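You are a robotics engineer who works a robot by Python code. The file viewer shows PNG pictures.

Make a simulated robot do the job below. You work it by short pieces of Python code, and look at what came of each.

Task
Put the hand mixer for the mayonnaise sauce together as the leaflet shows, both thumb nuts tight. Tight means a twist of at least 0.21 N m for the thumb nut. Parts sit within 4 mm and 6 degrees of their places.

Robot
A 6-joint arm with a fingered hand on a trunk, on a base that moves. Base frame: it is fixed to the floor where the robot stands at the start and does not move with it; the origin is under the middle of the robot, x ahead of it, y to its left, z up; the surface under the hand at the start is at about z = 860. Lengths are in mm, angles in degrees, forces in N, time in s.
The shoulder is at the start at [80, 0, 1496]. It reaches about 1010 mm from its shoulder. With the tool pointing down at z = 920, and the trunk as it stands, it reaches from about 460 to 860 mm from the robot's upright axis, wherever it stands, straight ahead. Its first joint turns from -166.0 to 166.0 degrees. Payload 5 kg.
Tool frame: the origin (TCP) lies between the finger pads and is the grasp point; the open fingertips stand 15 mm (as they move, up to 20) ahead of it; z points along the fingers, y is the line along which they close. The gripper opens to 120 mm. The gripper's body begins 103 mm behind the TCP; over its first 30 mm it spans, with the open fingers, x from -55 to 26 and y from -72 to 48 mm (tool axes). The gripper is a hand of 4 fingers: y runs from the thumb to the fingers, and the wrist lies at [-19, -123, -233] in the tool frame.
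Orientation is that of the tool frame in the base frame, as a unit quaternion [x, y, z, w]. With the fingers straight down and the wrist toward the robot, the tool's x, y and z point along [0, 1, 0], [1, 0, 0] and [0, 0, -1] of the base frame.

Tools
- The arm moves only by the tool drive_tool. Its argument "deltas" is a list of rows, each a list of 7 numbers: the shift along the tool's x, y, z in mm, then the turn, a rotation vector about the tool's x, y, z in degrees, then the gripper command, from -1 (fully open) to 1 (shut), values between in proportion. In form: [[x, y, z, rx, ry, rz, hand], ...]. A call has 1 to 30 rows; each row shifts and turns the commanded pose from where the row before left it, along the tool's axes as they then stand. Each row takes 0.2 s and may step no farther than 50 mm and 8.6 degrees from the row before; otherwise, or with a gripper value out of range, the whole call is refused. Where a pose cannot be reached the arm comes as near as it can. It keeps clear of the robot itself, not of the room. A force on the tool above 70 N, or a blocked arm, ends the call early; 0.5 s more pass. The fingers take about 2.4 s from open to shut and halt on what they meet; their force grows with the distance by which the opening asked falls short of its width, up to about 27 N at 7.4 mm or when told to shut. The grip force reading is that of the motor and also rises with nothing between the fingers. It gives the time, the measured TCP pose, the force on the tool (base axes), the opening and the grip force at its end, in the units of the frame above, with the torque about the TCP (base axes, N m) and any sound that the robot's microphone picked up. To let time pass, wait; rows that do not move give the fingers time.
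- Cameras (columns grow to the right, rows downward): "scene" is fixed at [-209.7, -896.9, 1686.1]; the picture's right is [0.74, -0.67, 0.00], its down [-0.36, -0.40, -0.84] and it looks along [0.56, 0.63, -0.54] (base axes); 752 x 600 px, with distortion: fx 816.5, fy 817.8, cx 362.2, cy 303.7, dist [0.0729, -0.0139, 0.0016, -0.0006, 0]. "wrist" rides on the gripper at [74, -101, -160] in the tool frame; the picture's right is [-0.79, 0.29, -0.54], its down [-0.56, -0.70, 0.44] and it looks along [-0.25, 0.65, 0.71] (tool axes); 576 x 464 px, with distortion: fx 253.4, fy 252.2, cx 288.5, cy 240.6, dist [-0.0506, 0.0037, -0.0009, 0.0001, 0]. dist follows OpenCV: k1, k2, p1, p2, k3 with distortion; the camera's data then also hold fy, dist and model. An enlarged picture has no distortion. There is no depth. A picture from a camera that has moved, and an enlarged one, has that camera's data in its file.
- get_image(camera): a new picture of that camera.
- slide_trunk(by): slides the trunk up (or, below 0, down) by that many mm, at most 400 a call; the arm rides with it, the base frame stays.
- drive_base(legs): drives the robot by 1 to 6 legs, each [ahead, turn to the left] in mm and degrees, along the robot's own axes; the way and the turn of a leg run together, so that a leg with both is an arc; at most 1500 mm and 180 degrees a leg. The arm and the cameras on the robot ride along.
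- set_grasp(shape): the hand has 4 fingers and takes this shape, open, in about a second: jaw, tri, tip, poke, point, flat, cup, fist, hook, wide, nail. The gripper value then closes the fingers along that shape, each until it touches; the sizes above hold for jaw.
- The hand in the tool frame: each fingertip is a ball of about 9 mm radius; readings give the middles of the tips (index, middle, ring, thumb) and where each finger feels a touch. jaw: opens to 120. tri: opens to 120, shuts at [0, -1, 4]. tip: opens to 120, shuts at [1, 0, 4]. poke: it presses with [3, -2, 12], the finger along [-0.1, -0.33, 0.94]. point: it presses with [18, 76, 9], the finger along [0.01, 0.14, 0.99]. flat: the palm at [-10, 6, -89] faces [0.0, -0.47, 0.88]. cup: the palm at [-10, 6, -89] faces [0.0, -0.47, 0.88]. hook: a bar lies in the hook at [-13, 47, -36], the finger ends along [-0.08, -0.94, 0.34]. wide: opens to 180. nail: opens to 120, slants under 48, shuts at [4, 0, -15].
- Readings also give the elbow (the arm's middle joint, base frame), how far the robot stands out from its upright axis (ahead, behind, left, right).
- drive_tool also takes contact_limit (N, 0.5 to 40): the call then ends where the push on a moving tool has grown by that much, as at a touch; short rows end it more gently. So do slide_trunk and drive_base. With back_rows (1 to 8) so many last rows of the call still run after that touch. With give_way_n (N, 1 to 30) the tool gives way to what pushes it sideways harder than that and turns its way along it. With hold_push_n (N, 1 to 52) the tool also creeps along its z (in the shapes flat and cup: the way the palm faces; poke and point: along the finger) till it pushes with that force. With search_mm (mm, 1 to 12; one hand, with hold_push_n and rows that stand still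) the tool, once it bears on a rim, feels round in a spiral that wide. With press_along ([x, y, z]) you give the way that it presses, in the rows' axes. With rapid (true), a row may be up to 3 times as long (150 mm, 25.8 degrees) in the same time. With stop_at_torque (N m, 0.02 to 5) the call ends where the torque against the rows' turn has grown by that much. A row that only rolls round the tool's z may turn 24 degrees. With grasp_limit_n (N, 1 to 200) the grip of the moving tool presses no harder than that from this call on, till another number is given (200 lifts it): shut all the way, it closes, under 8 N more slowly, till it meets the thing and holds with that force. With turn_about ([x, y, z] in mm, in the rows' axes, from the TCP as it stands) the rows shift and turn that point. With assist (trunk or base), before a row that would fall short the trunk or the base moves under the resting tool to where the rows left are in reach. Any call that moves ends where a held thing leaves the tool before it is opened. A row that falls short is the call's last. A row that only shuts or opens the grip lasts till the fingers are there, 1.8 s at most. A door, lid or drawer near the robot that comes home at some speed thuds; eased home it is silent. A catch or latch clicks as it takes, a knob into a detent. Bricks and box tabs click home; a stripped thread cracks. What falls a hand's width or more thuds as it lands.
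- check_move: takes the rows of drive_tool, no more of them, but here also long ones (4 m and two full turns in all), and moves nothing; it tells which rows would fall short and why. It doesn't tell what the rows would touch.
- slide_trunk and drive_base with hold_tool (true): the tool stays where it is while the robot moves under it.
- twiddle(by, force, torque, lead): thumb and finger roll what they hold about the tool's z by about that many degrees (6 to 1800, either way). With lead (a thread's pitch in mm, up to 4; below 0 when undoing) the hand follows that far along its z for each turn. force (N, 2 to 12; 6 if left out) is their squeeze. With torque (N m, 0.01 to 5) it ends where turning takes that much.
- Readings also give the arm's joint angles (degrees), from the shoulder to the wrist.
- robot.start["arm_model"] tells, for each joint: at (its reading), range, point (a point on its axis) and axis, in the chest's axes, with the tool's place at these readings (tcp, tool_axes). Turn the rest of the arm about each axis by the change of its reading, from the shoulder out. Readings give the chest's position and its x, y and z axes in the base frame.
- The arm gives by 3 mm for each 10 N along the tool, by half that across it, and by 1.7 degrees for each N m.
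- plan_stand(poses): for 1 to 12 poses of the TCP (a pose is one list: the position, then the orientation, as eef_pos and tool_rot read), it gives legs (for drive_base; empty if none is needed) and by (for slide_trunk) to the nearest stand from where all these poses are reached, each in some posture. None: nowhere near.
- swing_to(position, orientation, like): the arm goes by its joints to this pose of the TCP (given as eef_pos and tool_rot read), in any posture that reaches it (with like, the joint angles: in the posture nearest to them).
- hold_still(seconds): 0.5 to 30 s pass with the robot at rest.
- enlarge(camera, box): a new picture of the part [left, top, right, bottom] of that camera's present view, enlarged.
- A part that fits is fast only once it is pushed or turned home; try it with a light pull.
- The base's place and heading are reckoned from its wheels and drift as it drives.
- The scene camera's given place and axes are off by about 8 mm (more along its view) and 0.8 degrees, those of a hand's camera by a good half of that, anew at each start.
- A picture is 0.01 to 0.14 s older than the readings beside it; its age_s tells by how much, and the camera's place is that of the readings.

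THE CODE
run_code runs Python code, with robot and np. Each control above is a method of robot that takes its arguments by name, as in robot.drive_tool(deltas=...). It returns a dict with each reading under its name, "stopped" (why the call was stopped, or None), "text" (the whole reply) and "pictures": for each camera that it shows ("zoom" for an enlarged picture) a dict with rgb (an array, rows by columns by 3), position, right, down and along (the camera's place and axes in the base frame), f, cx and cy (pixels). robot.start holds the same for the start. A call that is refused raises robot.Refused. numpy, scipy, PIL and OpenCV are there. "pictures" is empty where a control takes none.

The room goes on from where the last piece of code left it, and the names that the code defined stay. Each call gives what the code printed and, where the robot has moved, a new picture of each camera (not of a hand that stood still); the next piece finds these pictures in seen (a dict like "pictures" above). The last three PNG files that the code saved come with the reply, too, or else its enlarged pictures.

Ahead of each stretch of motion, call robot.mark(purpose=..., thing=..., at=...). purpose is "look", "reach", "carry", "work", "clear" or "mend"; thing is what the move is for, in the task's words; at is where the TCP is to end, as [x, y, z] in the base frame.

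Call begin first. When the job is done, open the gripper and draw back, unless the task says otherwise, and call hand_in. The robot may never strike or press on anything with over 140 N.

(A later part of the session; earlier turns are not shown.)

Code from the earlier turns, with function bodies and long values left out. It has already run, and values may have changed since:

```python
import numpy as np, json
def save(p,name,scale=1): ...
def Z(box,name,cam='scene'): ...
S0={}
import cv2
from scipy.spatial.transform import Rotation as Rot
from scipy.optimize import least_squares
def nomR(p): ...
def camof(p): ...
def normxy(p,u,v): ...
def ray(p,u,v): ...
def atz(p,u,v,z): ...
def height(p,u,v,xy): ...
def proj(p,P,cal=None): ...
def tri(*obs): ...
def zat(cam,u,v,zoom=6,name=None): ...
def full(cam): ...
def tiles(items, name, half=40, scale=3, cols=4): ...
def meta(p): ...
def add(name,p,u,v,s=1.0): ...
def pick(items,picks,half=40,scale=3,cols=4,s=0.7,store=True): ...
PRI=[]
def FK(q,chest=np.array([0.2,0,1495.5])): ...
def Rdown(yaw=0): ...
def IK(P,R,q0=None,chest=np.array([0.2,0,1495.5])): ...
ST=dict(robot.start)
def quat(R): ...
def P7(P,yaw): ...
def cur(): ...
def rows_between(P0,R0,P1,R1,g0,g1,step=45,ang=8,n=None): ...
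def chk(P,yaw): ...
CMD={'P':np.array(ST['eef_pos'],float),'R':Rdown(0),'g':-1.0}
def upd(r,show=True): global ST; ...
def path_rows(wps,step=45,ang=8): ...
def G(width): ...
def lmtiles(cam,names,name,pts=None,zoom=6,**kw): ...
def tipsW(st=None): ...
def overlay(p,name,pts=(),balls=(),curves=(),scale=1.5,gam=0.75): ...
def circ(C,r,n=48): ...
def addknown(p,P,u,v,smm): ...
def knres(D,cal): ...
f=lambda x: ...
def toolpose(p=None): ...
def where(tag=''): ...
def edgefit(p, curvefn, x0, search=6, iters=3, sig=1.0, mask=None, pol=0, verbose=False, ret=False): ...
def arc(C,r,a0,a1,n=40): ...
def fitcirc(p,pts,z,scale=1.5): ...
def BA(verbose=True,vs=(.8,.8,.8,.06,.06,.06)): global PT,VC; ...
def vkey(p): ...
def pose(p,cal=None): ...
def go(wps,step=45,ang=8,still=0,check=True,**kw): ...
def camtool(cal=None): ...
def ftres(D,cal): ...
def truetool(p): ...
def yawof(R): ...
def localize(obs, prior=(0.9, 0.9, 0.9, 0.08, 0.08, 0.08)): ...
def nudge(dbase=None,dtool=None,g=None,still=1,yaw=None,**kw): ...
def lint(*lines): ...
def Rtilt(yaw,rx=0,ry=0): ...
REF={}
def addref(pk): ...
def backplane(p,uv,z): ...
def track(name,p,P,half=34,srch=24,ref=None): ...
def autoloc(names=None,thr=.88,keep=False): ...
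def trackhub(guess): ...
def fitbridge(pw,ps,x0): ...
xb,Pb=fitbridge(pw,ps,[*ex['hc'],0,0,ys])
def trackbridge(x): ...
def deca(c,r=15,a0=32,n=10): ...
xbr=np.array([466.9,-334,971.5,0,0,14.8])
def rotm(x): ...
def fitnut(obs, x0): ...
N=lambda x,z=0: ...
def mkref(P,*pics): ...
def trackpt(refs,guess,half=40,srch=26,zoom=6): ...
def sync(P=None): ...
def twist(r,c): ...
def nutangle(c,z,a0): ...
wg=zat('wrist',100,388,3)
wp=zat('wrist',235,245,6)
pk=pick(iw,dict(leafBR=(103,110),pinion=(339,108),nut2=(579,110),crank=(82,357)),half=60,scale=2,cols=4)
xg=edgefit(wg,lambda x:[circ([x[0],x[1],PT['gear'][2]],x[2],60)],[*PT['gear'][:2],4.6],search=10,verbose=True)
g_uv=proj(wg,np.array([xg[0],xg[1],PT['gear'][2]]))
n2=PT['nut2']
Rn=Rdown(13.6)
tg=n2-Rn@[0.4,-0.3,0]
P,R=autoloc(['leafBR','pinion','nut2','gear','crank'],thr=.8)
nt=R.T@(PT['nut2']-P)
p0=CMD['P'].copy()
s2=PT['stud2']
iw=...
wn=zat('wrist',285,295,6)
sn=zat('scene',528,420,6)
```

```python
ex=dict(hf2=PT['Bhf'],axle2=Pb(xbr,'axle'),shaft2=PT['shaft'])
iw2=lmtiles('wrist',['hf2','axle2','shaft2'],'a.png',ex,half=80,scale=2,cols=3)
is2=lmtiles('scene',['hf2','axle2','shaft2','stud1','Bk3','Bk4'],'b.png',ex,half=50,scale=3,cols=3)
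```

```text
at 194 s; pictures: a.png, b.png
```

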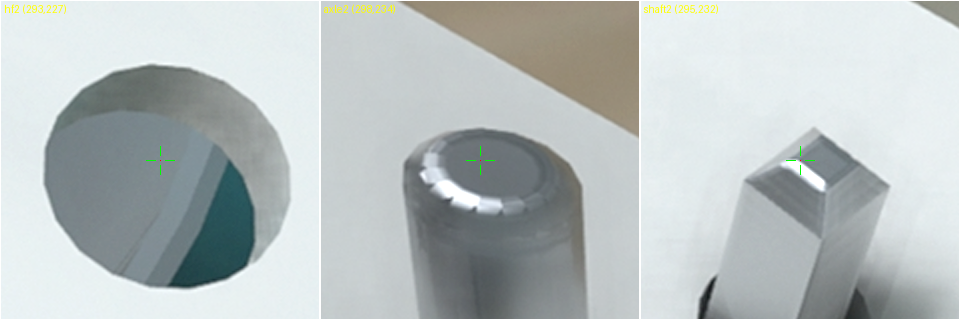

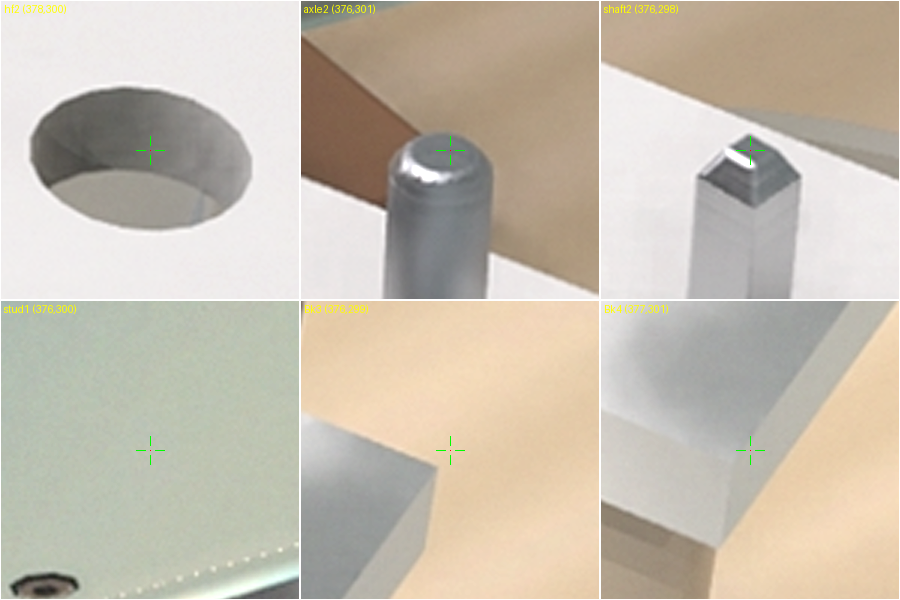

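```python
bz=zat('scene',515,490,6)
for nm,(u,v) in dict(corner=(360,505),postfoot=(400,310),corner2=(565,190)).items():
    T=S0['bz']['rgb'][v-25:v+25,u-25:u+25];M=cv2.matchTemplate(bz['rgb'][v-45:v+45,u-45:u+45],T,cv2.TM_CCOEFF_NORMED);print(nm,np.array(cv2.minMaxLoc(M)[3])-20,M.max())
for k in('Bk3','Bk4','Bhf','shaft'): REF.pop(k,None)
addref(pick(iw,dict(leafBR=(116,99),stand=(311,101),pinion=(517,102)),half=50,scale=2,cols=5))
addref(pick(iw2,dict(hf2=(167,177),axle2=(492,166),shaft2=(822,163)),half=80,scale=2,cols=3))
pick(is2,dict(hf2=(141,158),axle2=(441,152),shaft2=(751,150)),half=50,scale=3,cols=3)
PRI.append(lambda D,c:[(D['hf2'][2]-971.25)/.15,(D['axle2'][2]-1000.95)/.25])
BA(False);print({k:PT[k] for k in('hf2','axle2','shaft2','stud1','stud2')})
P,R=truetool(wn);print(P,yawof(R),P-CMD['P'])
ob=[(wn,f(u),f(v),'t') for u,v in[(409,157),(491,150),(570,196),(621,287),(623,383),(349,325),(352,223)]]+[(wn,f(490),f(305),'c'),(wn,f(300),f(259),'b'),(wn,f(296),f(359),'b')]
ob+=[(sn,f(u),f(v),'t') for u,v in[(592,325),(650,351),(681,389),(672,432),(624,459)]]+[(sn,f(u),f(v),'b') for u,v in[(666,484),(620,511)]]
xn=fitnut(ob,[*(P+[0,0,-1]),0,0,28]);nb=xn[:3]+rotm(xn)@[0,0,-15];print('bottom',nb,'to stud',PT['stud2']-nb,'top in tool',R.T@(xn[:3]-P))
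overlay(wn,'b.png',pts=list(N(xn))+list(N(xn,-9.8)),curves=[circ([*PT['stud2'][:2],971.3],4)]);overlay(sn,'c.png',pts=list(N(xn))+list(N(xn,-9.8)),curves=[circ([*PT['stud2'][:2],971.3],4)])
```

```text
corner [0 0] 0.9943393
postfoot [0 0] 0.97920465
corner2 [0 0] 0.96799344
scene [ 5.31  1.06 13.76 -0.19  0.1  -0.21] [1.34 1.2  1.27 0.05 0.05 0.05]
wrist [-3.17  3.51  3.4  -0.07 -0.28  0.08] [0.37 0.4  0.54 0.06 0.06 0.04]
(326.4, -173.0, 1170.8) [ 0.15 -0.09  1.01  0.03  0.01  0.02]
(355.9, 120.2, 1063.4) [ 0.78  0.39 -0.85  0.    0.02  0.  ]
(366.2, -263.4, 1245.9) [ 0.5  -0.33 -0.17  0.02  0.03 -0.07]
(371.6, -261.5, 1102.0) [ 0.38  0.52 -0.21 -0.05  0.    0.05]
(371.9, -266.4, 1144.4) [ 0.02  0.02 -0.37 -0.   -0.04  0.01]
(381.4, -387.8, 1167.6) [-0.7  -0.19 -0.29 -0.02 -0.04 -0.07]
(408.5, 238.9, 1172.1) [-0.65 -0.96  0.73  0.02  0.01 -0.05]
(412.6, 238.7, 1127.6) [-0.3   0.19 -0.33 -0.02 -0.    0.04]
(446.4, 457.3, 1179.1) [-0.12 -0.29 -0.04  0.01 -0.01 -0.01]
(455.5, -9.8, 1063.7) [ 1.14  0.57  0.25 -0.03  0.04  0.01]
(576.0, 304.4, 1317.3) [-0.83 -0.15  0.42  0.02  0.01  0.05]
(638.7, -294.4, 1170.7) [-0.44 -0.05 -0.17  0.02 -0.03  0.02]
{'hf2': array([ 475.44, -373.17,  971.25]), 'axle2': array([ 454.15, -287.42, 1000.97]), 'shaft2': array([ 465.73, -333.6 ,  991.04]), 'stud1': array([ 439.18, -226.91,  986.95]), 'stud2': array([ 493.9 , -440.17,  986.94])}
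[ 494.07 -441.06 1007.86] [-0.05 -0.42 10.39] [ 1.07 -2.06  0.86]
nut [ 493.09 -440.59 1006.25   -0.36   -1.24   30.26] rms 1.01
bottom [ 493.41 -440.69  991.26] to stud [ 0.48  0.52 -4.32] top in tool [ 0.63 -0.89  1.59]
at 194 s; pictures: b.png, c.png
```

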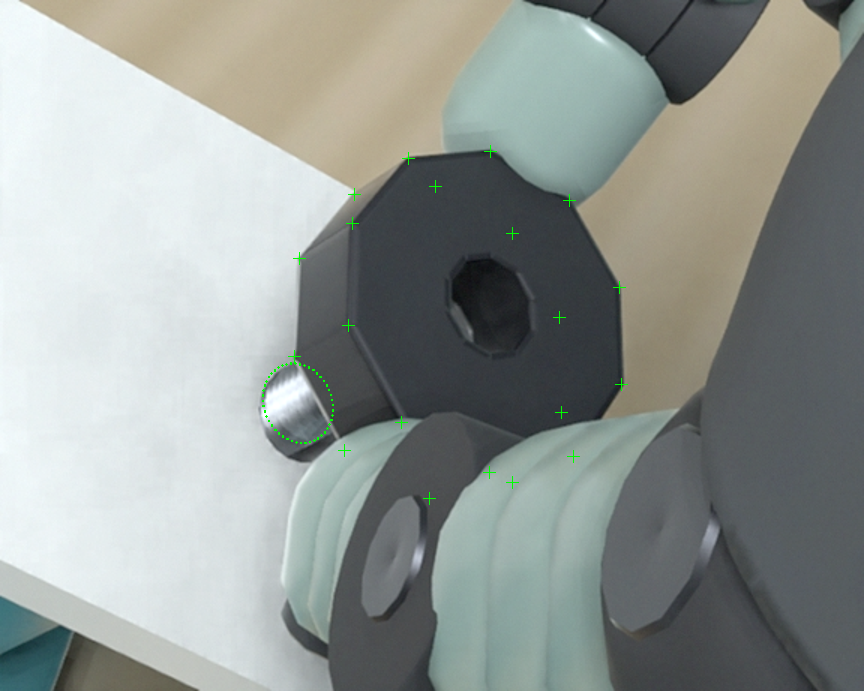

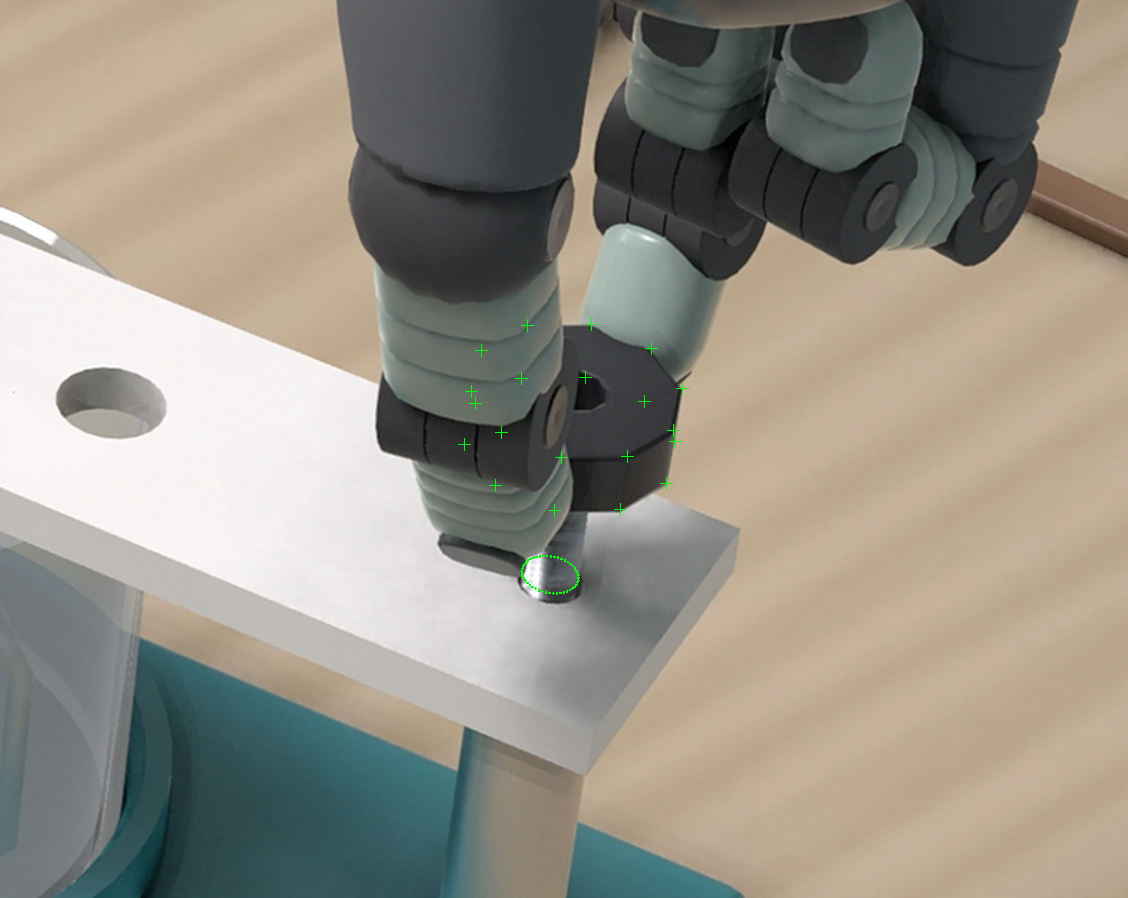

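```python
nref=mkref(xn[:3],wn,sn)
p0=CMD['P'].copy()
r=go([(p0+[0.5,0.5,-2],None),(p0+[0.5,0.5,-18],None,None,1.35)],contact_limit=2.5,check=False)
LM2=['leafBR','stand','pinion','hf2','axle2','shaft2']
P3,R3=autoloc(LM2);print('nut top est',xn[:3]+P3-P)
if r['stopped']: CMD['P']=np.array([p0[0]+.5,p0[1]+.5,P3[2]-.8])
wn=zat('wrist',285,295,6);overlay(wn,'b.png');sn=zat('scene',528,425,6);overlay(sn,'c.png')
```

```text
clock: 196.7 | eef_pos: [493.6, -440.3, 993.2] | contact_force: [1.6, -2.1, -1.5] | ft_torque: [-0.05, 0.0, -0.01] | gripper_width: 27.8 | grip_force: 7.0 | shape: tip | fingertips: [[0.3, 20.3, 5.2], [-10.7, -3.4, -68.7], [-32.9, -5.0, -78.9], [-0.4, -24.0, 2.9]] | touch: [[1.1, 13.6, 5.3], -, -, [0.4, -16.4, 2.2]] | joint angles: [58.4, 31.1, 0.0, 85.6, 34.9, -99.2, -57.6] | joints allow a turn about the tool's z of: [140.0, -40.0] | chest position: [-0.5, -1.0, 1435.9] | stopped in row 13: the force on the tool changed by as much as was asked; the commanded pose now lies on the row's line, as far along as the tool got
  yaw/tilt [-0.16 -0.32 10.39]
[('leafBR', 1.0), ('stand', 0.99), ('pinion', 1.0), ('hf2', 1.0), ('axle2', 0.99), ('shaft2', 1.0)]
loc [ 0.72  1.03 -0.21 -0.02  0.07 -0.09] res [-0.7  0.9  0.4 -0.1  0.4 -0.4  1.8 -0.9 -0.2  0.2 -1.1  0.5]
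TRUE [ 494.72 -440.4   992.99] [-0.12 -0.36 10.36] minus cmd [ 1.12 -0.1  -0.21]
nut top est [ 493.74 -439.94  991.39]
at 197 s; pictures: scene, wrist, b.png, c.png
```

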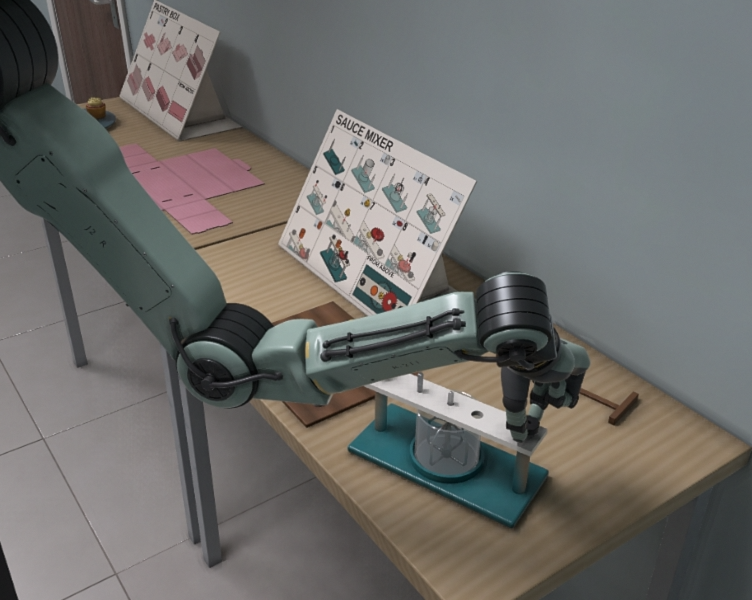

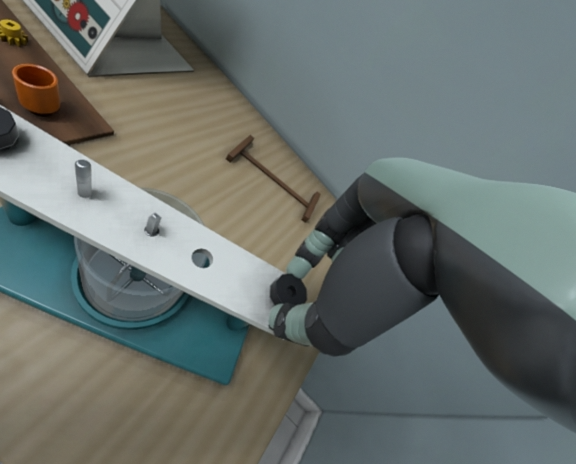

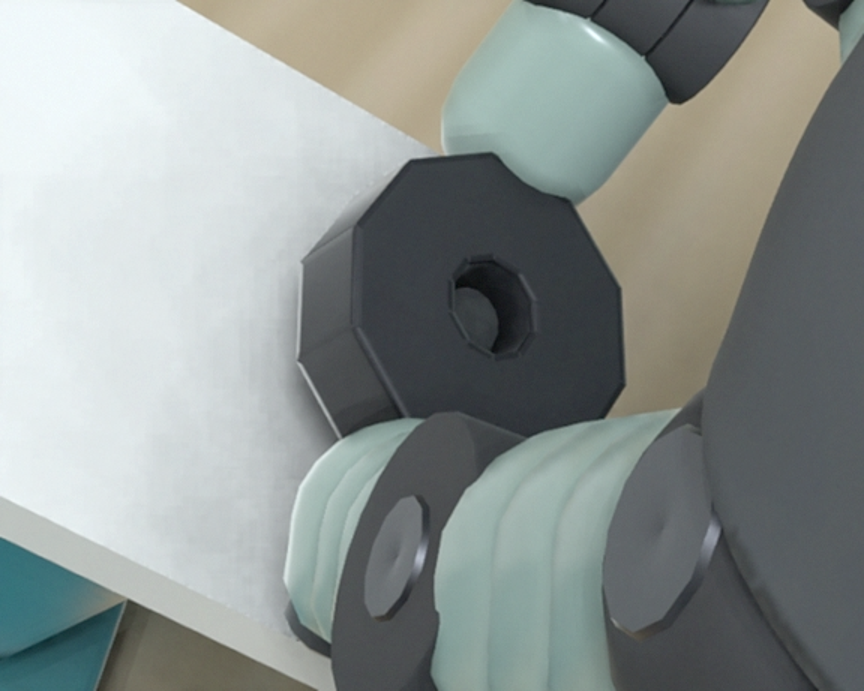

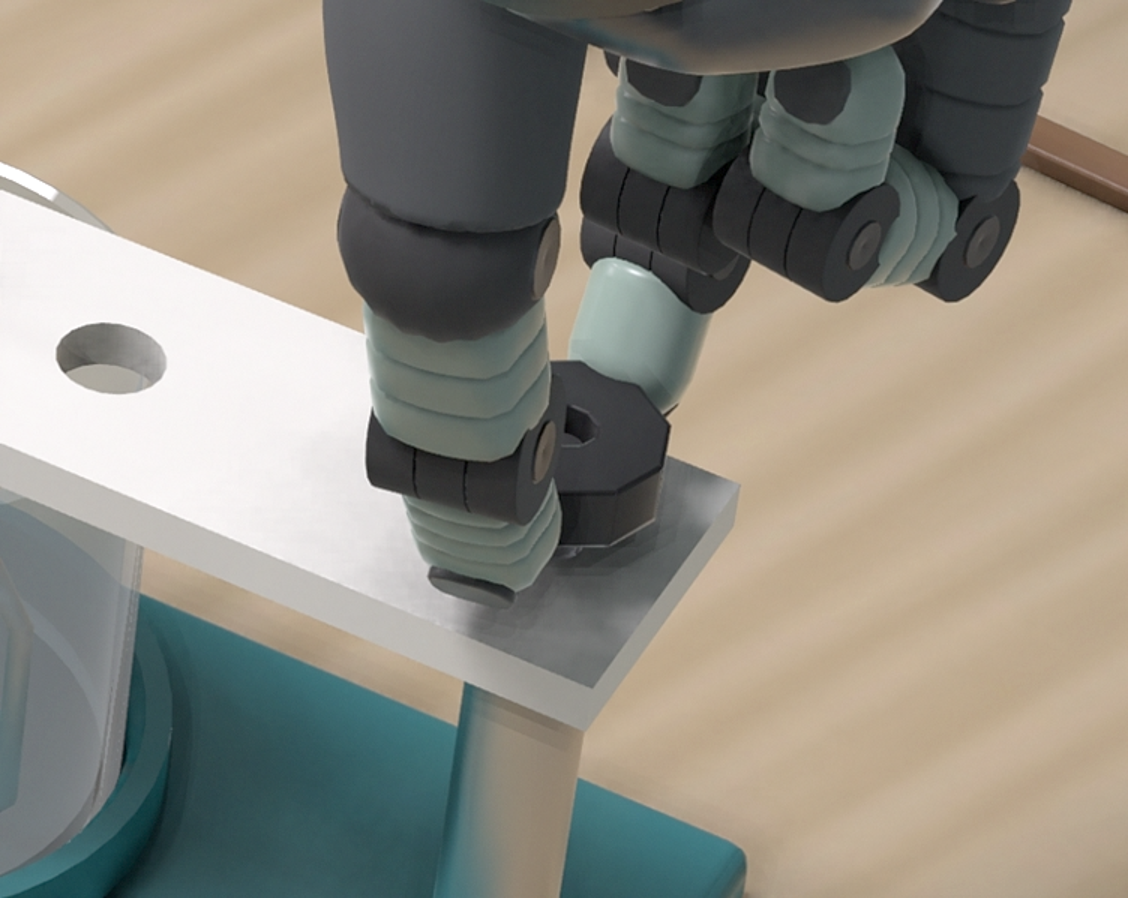

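```python
robot.mark(purpose='work',thing='thumb nut',at=[493.9,-440.2,988])
r=robot.twiddle(by=1020,force=6,torque=0.1,lead=1.9);upd(r)
wn=zat('wrist',285,295,6);overlay(wn,'b.png');sn=zat('scene',528,425,6);overlay(sn,'c.png',pts=[[*PT['stud2'][:2],986.2]])
```

```text
clock: 250.2 | eef_pos: [496.1, -439.9, 988.1] | contact_force: [0.1, -0.3, 0.0] | ft_torque: [0.03, -0.03, 0.01] | gripper_width: 30.7 | grip_force: 0.0 | shape: tip | fingertips: [[5.7, 24.4, 4.6], [-10.8, -4.3, -60.7], [-33.0, -6.8, -70.7], [-5.9, -27.3, 3.4]] | joint angles: [58.3, 30.9, 0.0, 85.2, 34.8, -98.6, -58.0] | chest position: [-0.8, -0.7, 1436.0] | fingers rolled: 1021.0 | strokes: 27
  yaw/tilt [-0.16 -0.32 10.39]
at 250 s; pictures: scene, wrist, b.png, c.png
```

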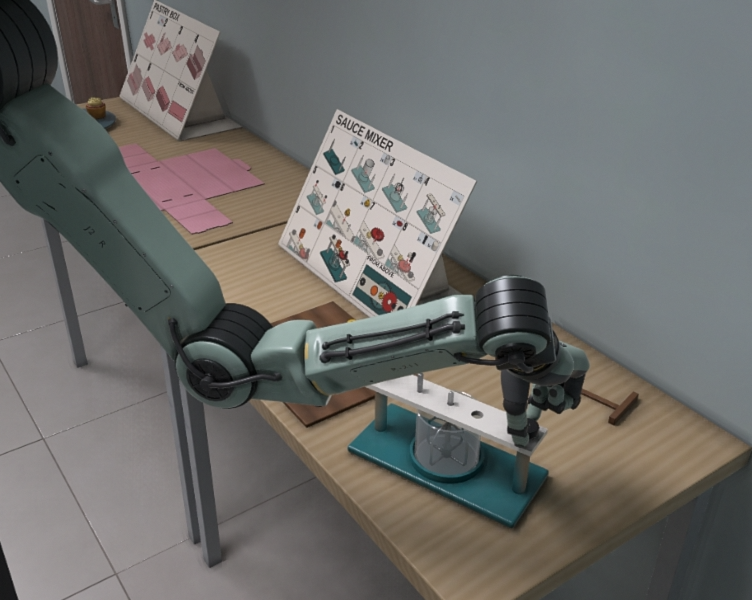

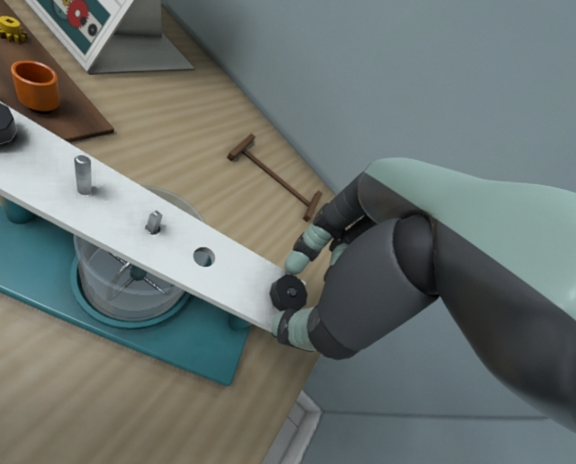

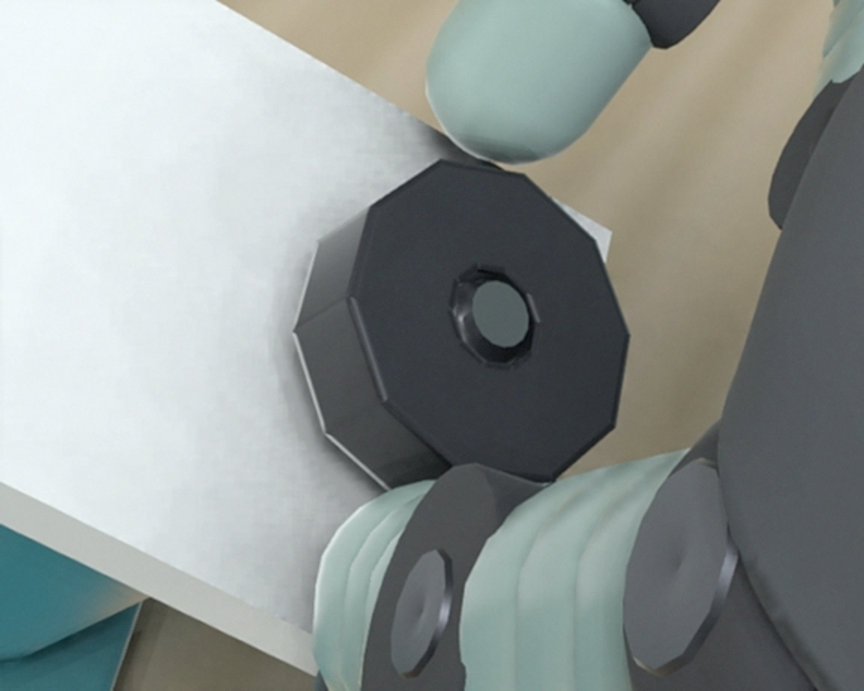

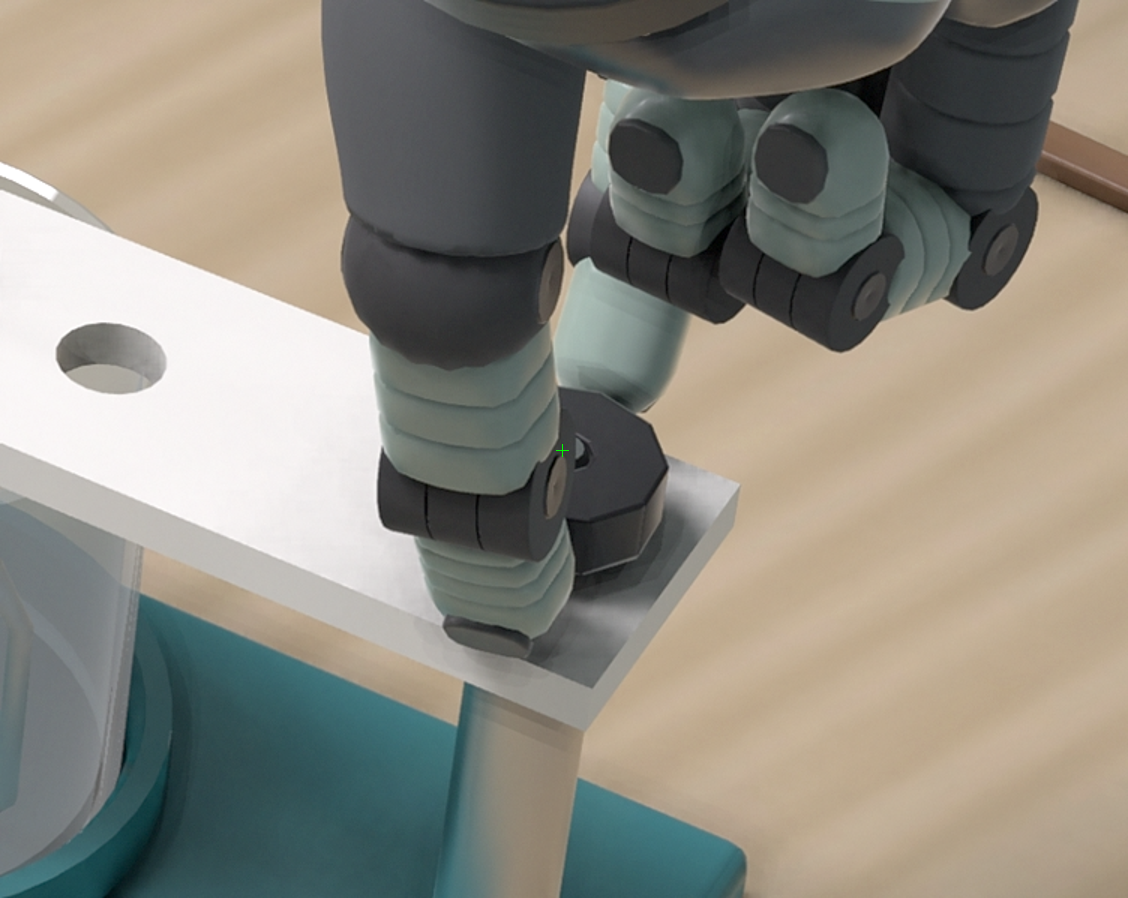

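```python
P,R=autoloc(LM2)
wn=zat('wrist',285,295,6);sn=zat('scene',528,425,6)
ob=[(wn,f(u),f(v),'t') for u,v in[(442,159),(525,175),(596,240),(630,335),(614,428),(383,400),(349,299),(370,206)]]+[(wn,f(294),f(332),'b'),(wn,f(325),f(435),'b')]
ob+=[(sn,f(u),f(v),'t') for u,v in[(605,395),(652,425),(668,466),(646,503),(590,522)]]+[(sn,f(u),f(v),'b') for u,v in[(639,555),(585,574)]]
xn=fitnut(ob,[*PT['stud2'][:2],986.3,0,0,18]);print('top in tool',R.T@(xn[:3]-P),'flat normal',(xn[5]+18)%36)
overlay(wn,'b.png',pts=list(N(xn))+list(N(xn,-9.8)))
```

```text
[('leafBR', 0.99), ('stand', 1.0), ('pinion', 1.0), ('hf2', 0.99), ('axle2', 0.97), ('shaft2', 0.99)]
loc [ 0.95  0.19 -0.44  0.07  0.04 -0.08] res [-0.6  0.8 -0.4 -0.3  0.8 -0.7  3.1 -1.1 -0.3  0.3 -1.3  0.7]
TRUE [ 495.41 -439.73  988.36] [-0.12 -0.42 10.37] minus cmd [ 1.91 -1.23 -3.83]
nut [ 494.18 -440.38  986.16   -0.64   -0.57   16.91] rms 0.94
top in tool [-0.41 -1.34  2.19] flat normal 34.913342917080804
at 250 s; pictures: b.png
```

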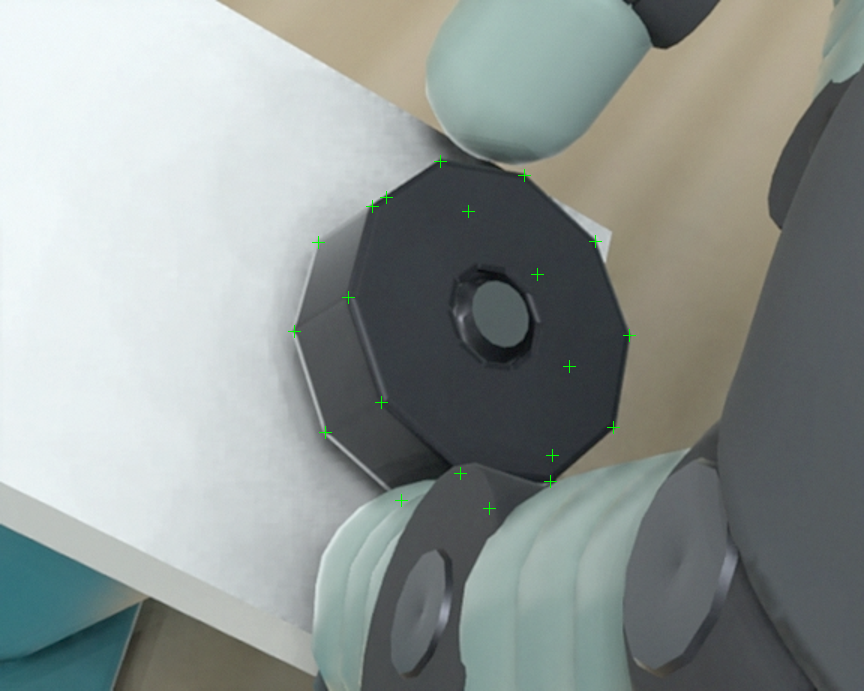

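```python
CMD['P']=P.copy();CMD['R']=Rtilt(10.37,-.12,-.38);CMD['g']=G(34)
Rn=Rdown(-1);tg=np.array([*PT['stud2'][:2],987.4])-Rn@[1.0,-0.5,0]
go([(tg,-1,G(39))],ang=6,still=1)
r=robot.drive_tool(deltas=[[0,0,0,0,0,0,1.0]],grasp_limit_n=200);upd(r);CMD['g']=1.
t=twist(r,PT['stud2']);tot=0
while t<0.29 and tot<50:
    a=5 if t<0.1 else (3 if t<0.22 else 1.5)
    r=robot.drive_tool(deltas=[[0,0,0,0,0,a,1.0],[0,0,0,0,0,0,1.0]]);upd(r,False);tot+=a;CMD['R']=CMD['R']@Rot.from_euler('z',a,degrees=True).as_matrix()
    t=twist(r,PT['stud2']);print(tot,r['eef_pos'],r['contact_force'],r['gripper_width'],r['fingertips'][0],r['fingertips'][3],t,r['stopped'],r.get('sound'))
    if r['stopped'] or r['gripper_width']<17: break
wn=zat('wrist',285,295,6);overlay(wn,'b.png');sn=zat('scene',528,425,6);overlay(sn,'c.png',pts=list(N(xn))+list(N(xn,-9.8)))
```

```text
clock: 251.0 | eef_pos: [494.2, -440.1, 986.8] | contact_force: [0.6, 0.3, -0.2] | ft_torque: [-0.03, 0.01, 0.01] | gripper_width: 38.5 | grip_force: 0.0 | shape: tip | fingertips: [[0.9, 28.3, 4.5], [-12.0, -4.4, -55.2], [-33.1, -8.5, -64.9], [0.3, -28.9, 2.6]] | joint angles: [57.7, 27.8, 0.0, 90.2, 30.5, -94.9, -47.4] | joints allow a turn about the tool's z of: [130.0, -60.0] | chest position: [0.0, -0.2, 1435.6]
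  yaw/tilt [ 0.32  0.   -1.3 ]
clock: 252.5 | eef_pos: [494.5, -440.3, 987.0] | contact_force: [0.1, -0.7, 0.7] | mean force: [0.39, 0.03, 0.37] | ft_torque: [0.01, -0.05, -0.05] | gripper_width: 22.1 | grip_force: 26.8 | shape: tip | fingertips: [[0.9, 18.5, 5.3], [-12.5, -3.9, -62.1], [-33.3, -8.4, -70.6], [-0.4, -20.8, 3.4]] | touch: [[1.7, 13.7, 4.4], -, -, [-0.1, -13.8, 3.1]] | joint angles: [57.7, 27.8, 0.0, 90.2, 30.5, -94.8, -47.5] | joints allow a turn about the tool's z of: [130.0, -60.0] | chest position: [-0.1, -0.3, 1435.6]
  yaw/tilt [ 0.32  0.   -1.13]
5 [493.2, -440.8, 986.1] [2.0, 0.3, 0.1] 21.6 [0.9, 18.5, 5.3] [-2.5, -20.9, 2.8] 0.031 None None
10 [493.2, -441.2, 986.2] [0.1, 0.3, 0.6] 21.6 [0.9, 18.5, 5.3] [-0.6, -20.8, 3.0] 0.04 None None
15 [493.6, -438.4, 986.5] [-0.5, -0.2, -0.6] 21.7 [0.9, 18.5, 5.3] [-0.7, -20.3, 3.6] 0.041 None None
20 [493.6, -438.4, 986.5] [-0.3, -0.5, -0.3] 21.7 [2.0, 19.0, 4.9] [-0.7, -20.3, 3.6] 0.051 None None
25 [493.5, -438.5, 986.5] [0.9, -0.2, 0.7] 21.7 [2.0, 19.0, 4.9] [-0.7, -20.3, 3.6] 0.049 None None
30 [493.4, -438.8, 986.5] [-1.0, -1.0, -0.3] 21.6 [2.0, 19.0, 4.9] [-0.7, -20.3, 3.6] 0.022 None None
35 [493.7, -440.2, 985.4] [-1.1, -1.9, -0.4] 21.6 [2.0, 19.0, 4.9] [0.7, -21.1, 3.1] 0.04 None None
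40 [493.4, -440.4, 985.4] [-0.7, 0.7, -0.8] 21.6 [2.0, 19.0, 4.9] [0.7, -21.1, 3.1] 0.069 None None
45 [493.4, -440.3, 985.4] [-2.5, -0.6, -1.3] 21.6 [2.0, 19.0, 4.9] [0.7, -21.1, 3.1] 0.02 None None
50 [493.4, -440.0, 985.4] [-1.2, -0.4, -0.2] 21.6 [2.0, 19.0, 4.9] [0.7, -21.1, 3.1] 0.02 None None
at 258 s; pictures: scene, wrist, b.png, c.png
```

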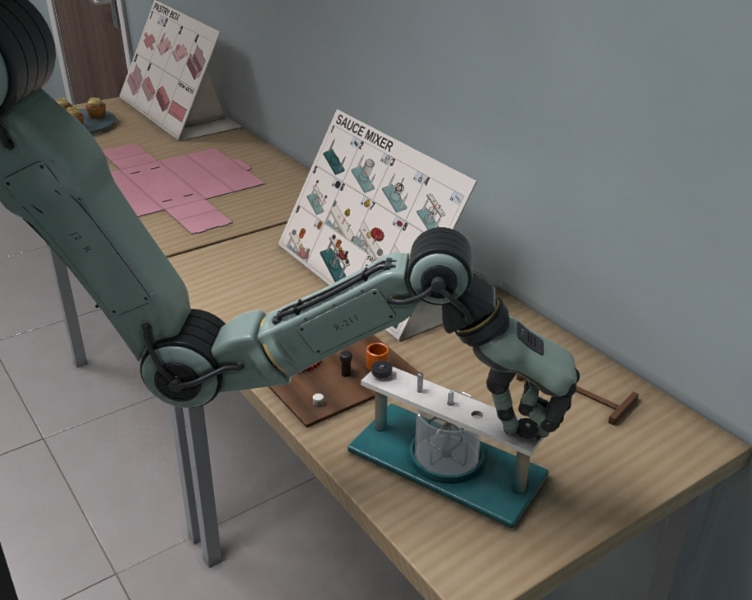

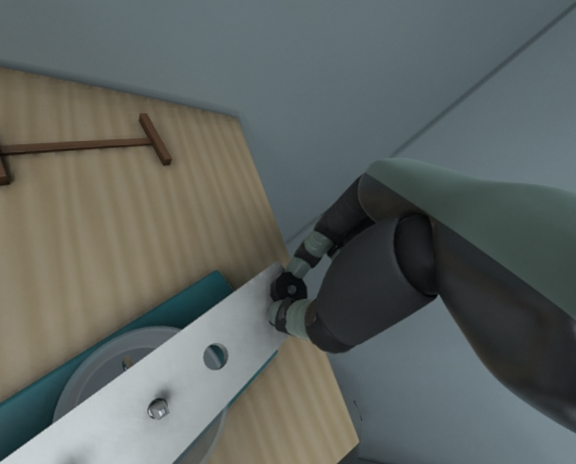

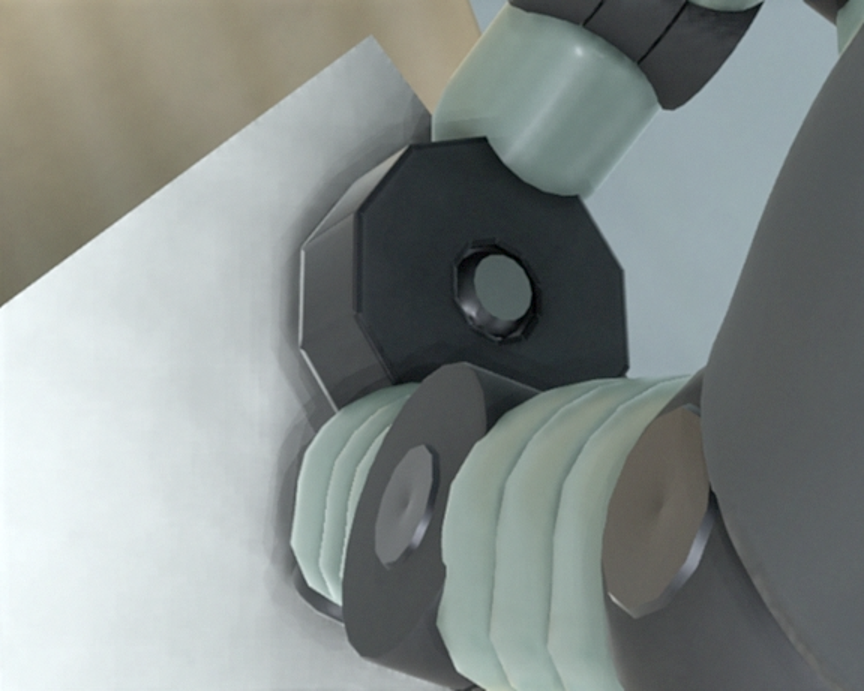

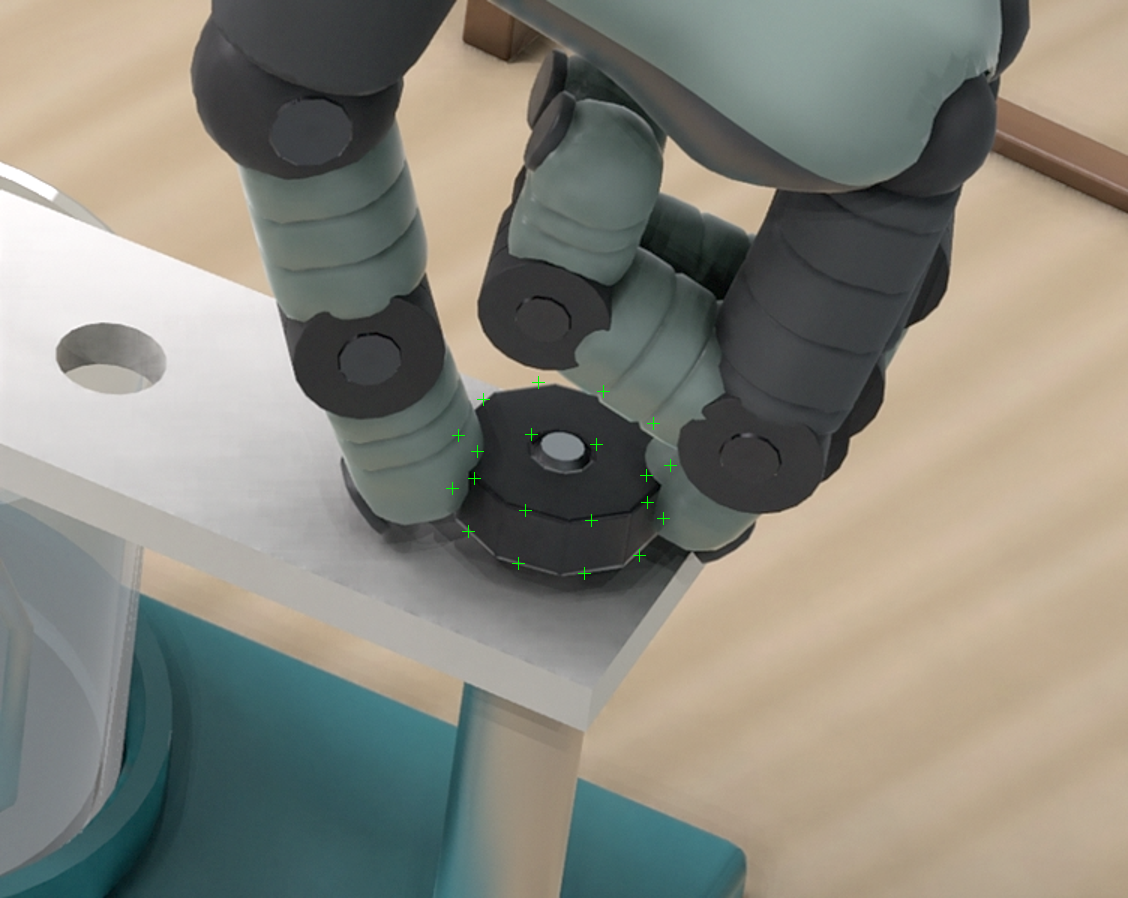

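```python
print(robot.check_move(deltas=[[0,0,0,0,0,6,1.0]]*11)['text'].split('\n')[0])
tot=0;first=True
while t<0.29 and tot<62:
    a=6 if t<0.1 else (3 if t<0.22 else 1.5)
    dz=-0.8 if first else 0;first=False
    r=robot.drive_tool(deltas=[[0,0,dz,0,0,a,1.0]]+([[0,0,0,0,0,0,1.0]] if t>0.1 else []));upd(r,False);tot+=a;CMD['P']=CMD['P']+CMD['R']@[0,0,dz];CMD['R']=CMD['R']@Rot.from_euler('z',a,degrees=True).as_matrix()
    t=twist(r,PT['stud2']);print(tot,r['eef_pos'],r['contact_force'],r['gripper_width'],r['fingertips'][0],r['fingertips'][3],t,r['stopped'],[l for l in r['text'].split('\n') if 'sound' in l or 'hear' in l])
    if r['stopped'] or r['gripper_width']<17: break
print(ST['text'])
wn=zat('wrist',285,295,6);overlay(wn,'b.png');sn=zat('scene',528,425,6);overlay(sn,'c.png')
```

```text
every row is in reach
6 [493.3, -439.9, 985.5] [-1.9, -2.4, 0.3] 21.6 [2.0, 19.0, 4.9] [0.7, -21.1, 3.1] 0.022 None []
12 [493.2, -439.9, 985.5] [-2.0, -0.1, -0.5] 21.6 [2.0, 19.0, 4.9] [0.7, -21.1, 3.1] 0.021 None []
18 [493.2, -439.7, 985.4] [-2.3, -1.3, 0.3] 21.6 [2.0, 19.0, 4.9] [0.7, -21.1, 3.1] 0.022 None []
24 [492.9, -440.9, 986.5] [-2.8, -0.7, 0.2] 21.5 [2.0, 19.0, 4.9] [0.7, -21.1, 3.1] -0.001 None []
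30 [493.3, -440.9, 986.5] [-4.5, 0.9, -0.2] 21.4 [2.0, 19.0, 4.9] [-0.5, -20.7, 2.9] 0.026 None []
36 [492.9, -441.0, 986.5] [-2.3, 2.4, -1.1] 21.4 [2.0, 19.0, 4.9] [-0.5, -20.7, 2.9] 0.076 None []
42 [493.0, -440.9, 986.6] [-3.1, 2.4, -0.7] 21.4 [2.0, 19.0, 4.9] [-0.5, -20.7, 2.9] 0.036 None []
48 [493.1, -440.6, 986.6] [-2.9, 4.0, 0.4] 21.1 [2.0, 19.0, 4.9] [-0.5, -20.7, 2.9] 0.056 None []
54 [493.2, -440.5, 986.5] [-4.1, 2.4, 0.5] 21.1 [2.0, 19.0, 4.9] [-0.5, -20.7, 2.9] 0.077 None []
60 [493.3, -440.5, 986.5] [-2.0, 2.9, 1.1] 21.1 [2.0, 19.0, 4.9] [-1.3, -21.0, 3.2] 0.078 None []
66 [492.9, -439.6, 987.3] [-3.1, 1.4, 0.2] 21.1 [2.0, 19.0, 4.9] [-1.3, -21.0, 3.2] 0.1 None []
clock: 264.2
eef_pos: [492.9, -439.6, 987.3]
tool_rot: [0.973, -0.232, -0.002, 0.0]
contact_force: [-3.1, 1.4, 0.2]
ft_torque: [-0.02, 0.01, 0.1]
gripper_width: 21.1
grip_force: 27.4
shape: tip
fingertips: [[2.0, 19.0, 4.9], [-12.2, -3.2, -69.5], [-32.6, -5.1, -77.5], [-1.3, -21.0, 3.2]]
touch: [[1.8, 13.9, 4.9], -, -, [-0.2, -14.5, 3.0]]
joint angles: [35.4, 29.6, 0.0, 87.2, -38.5, -106.4, 66.7]
elbow: [269.7, -134.3, 1100.3]
joints allow a turn about the tool's z of: [20.0, -170.0]
trunk travel left (down, up): [-715.0, 125.0]
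robot x, y, heading: [4.7, -0.3, 0.0]
stands out: [633.0, 296.0, 338.0, 493.0]
chest position: [-0.8, -0.9, 1435.0]
chest axes: [[1.0, -0.0001, 0.0], [0.0001, 1.0, 0.0], [0.0, 0.0, 1.0]]
at 264 s; pictures: scene, wrist, b.png, c.png
```

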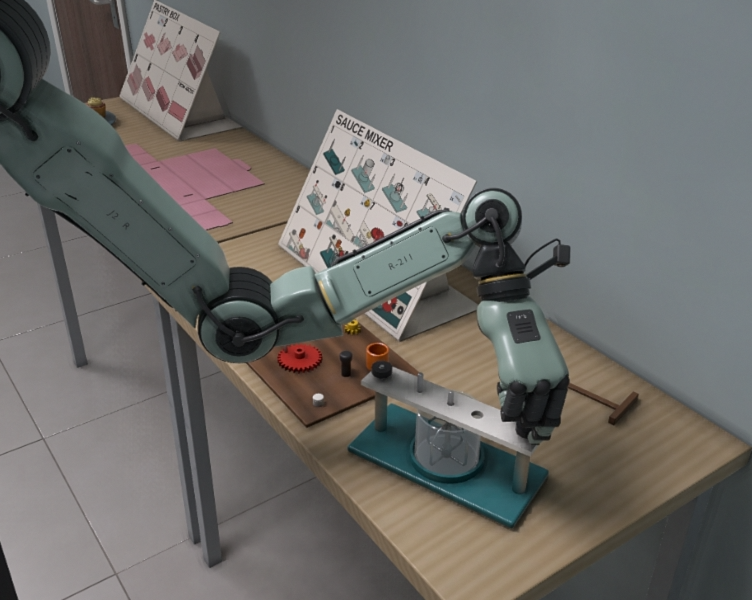

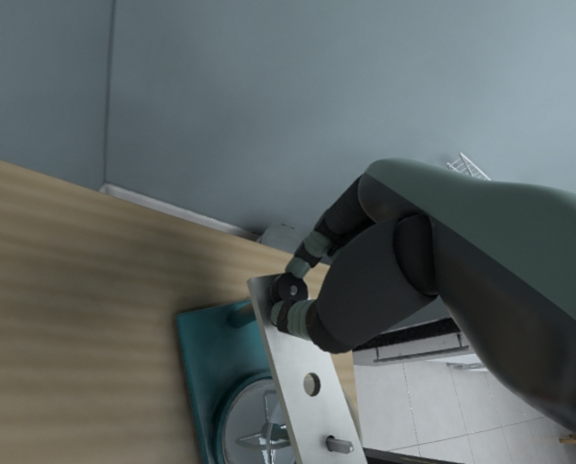

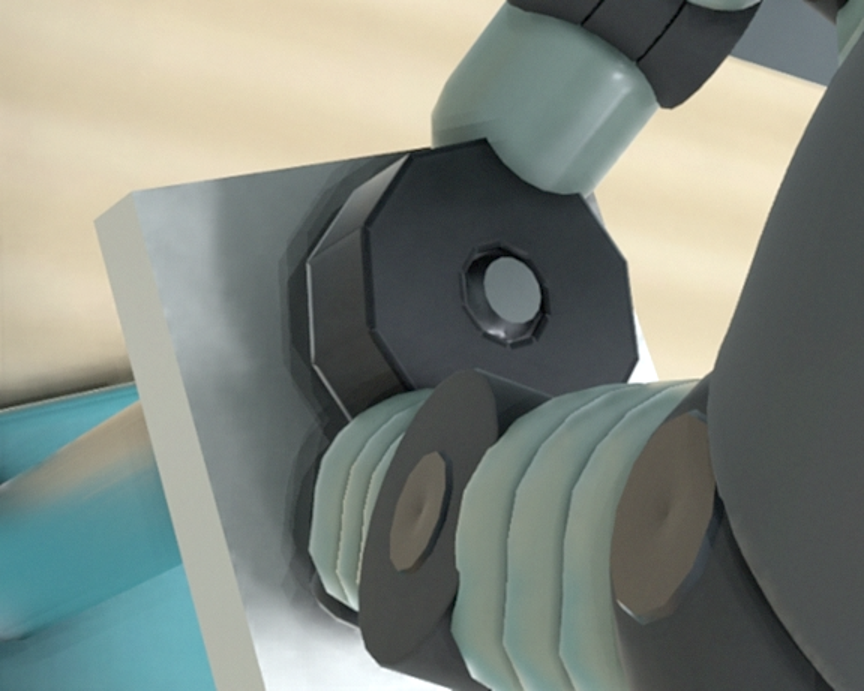

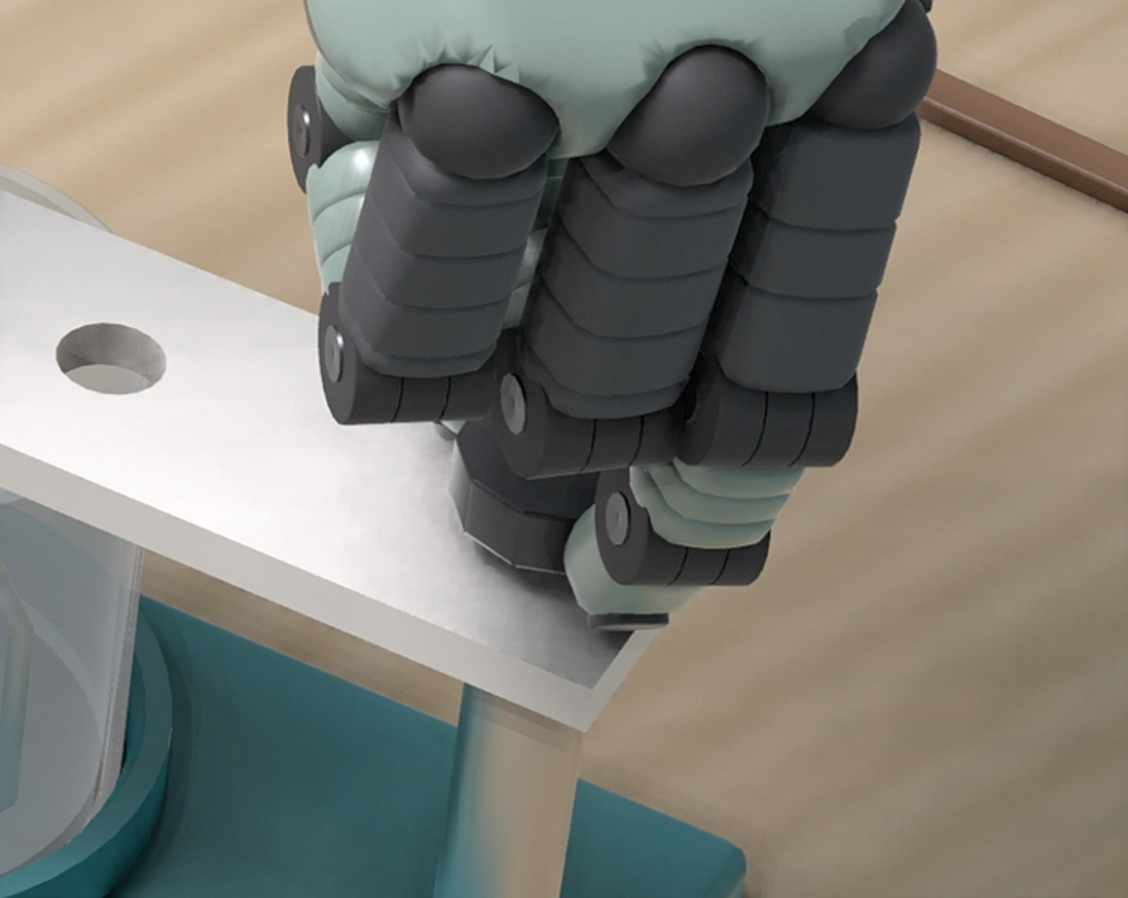

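```python
def nutang(p,pts,z=985.9):
    Q=np.array([atz(p,f(u),f(v),z) for u,v in pts])
    s=least_squares(lambda x:[np.min(np.linalg.norm(deca([x[0],x[1],z],14.85,x[2])-q,axis=1)) for q in Q],[*PT['stud2'][:2],np.degrees(np.arctan2(*(Q[0]-PT['stud2'])[[1,0]]))]);return s.x,s.fun
xa,e=nutang(wn,[(486,139),(625,262),(638,357),(370,329),(364,228),(408,156)]);print(xa,e,'flat normal',(xa[2]+18)%36,'yaw',yawof(CMD['R']))
fn=(xa[2]+18)%36; y0=fn-36 if fn>12 else fn; print(y0)
r=robot.drive_tool(deltas=[[0,0,0,0,0,0,G(40)]]);upd(r);CMD['g']=G(40)
Rn=Rdown(y0);tg=np.array([*PT['stud2'][:2],988])-Rn@[0.8,-0.5,0]
go([(tg,y0,G(40))],ang=8.5,still=1)
wn=zat('wrist',285,295,6);overlay(wn,'a.png');P,R=autoloc(LM2);print(R.T@(PT['stud2']-P))
```

```text
[ 493.72 -440.22  -90.64] [0.15 0.25 0.27 0.24 0.02 0.19] flat normal 35.36071447230458 yaw [  -0.   -0. -117.]
-0.6392855276954208
clock: 265.9 | eef_pos: [493.4, -441.7, 986.9] | contact_force: [0.8, -0.2, 0.2] | mean force: [-0.77, 0.58, -0.96] | ft_torque: [0.0, 0.03, -0.04] | gripper_width: 40.6 | grip_force: 0.1 | shape: tip | fingertips: [[0.7, 29.4, 5.2], [-12.1, -3.7, -55.9], [-33.3, -9.2, -65.8], [0.4, -29.3, 3.0]] | joint angles: [35.4, 29.7, 0.0, 87.1, -38.5, -106.5, 66.8] | joints allow a turn about the tool's z of: [20.0, -170.0] | chest position: [-0.7, -1.1, 1435.0]
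  yaw/tilt [  -0.19    0.19 -116.96]
clock: 269.4 | eef_pos: [493.2, -442.0, 986.6] | contact_force: [0.8, 0.0, -0.5] | ft_torque: [0.01, 0.02, -0.01] | gripper_width: 40.5 | grip_force: 0.1 | shape: tip | fingertips: [[0.7, 29.4, 5.2], [-12.1, -3.7, -55.9], [-32.6, -8.7, -65.0], [0.4, -29.3, 3.0]] | joint angles: [57.7, 28.0, 0.0, 90.0, 30.4, -95.0, -47.9] | joints allow a turn about the tool's z of: [130.0, -60.0] | chest position: [-0.7, -0.8, 1435.0]
  yaw/tilt [ 0.    0.16 -0.81]
[('leafBR', 0.99), ('stand', 1.0), ('hf2', 0.99), ('axle2', 0.99), ('shaft2', 0.99)]
loc [ 2.64 -0.19 -2.26 -0.08  0.07 -0.11] res [ 0.1  0.8 -0.6 -0.5  3.1  4.4  0.5 -0.4 -3.6 -1.7]
TRUE [ 493.14 -442.11  988.9 ] [-0.17  0.09 -0.72] minus cmd [-1.25 -1.14  0.9 ]
[1.96 0.74 1.95]
at 269 s; pictures: scene, wrist, a.png
```

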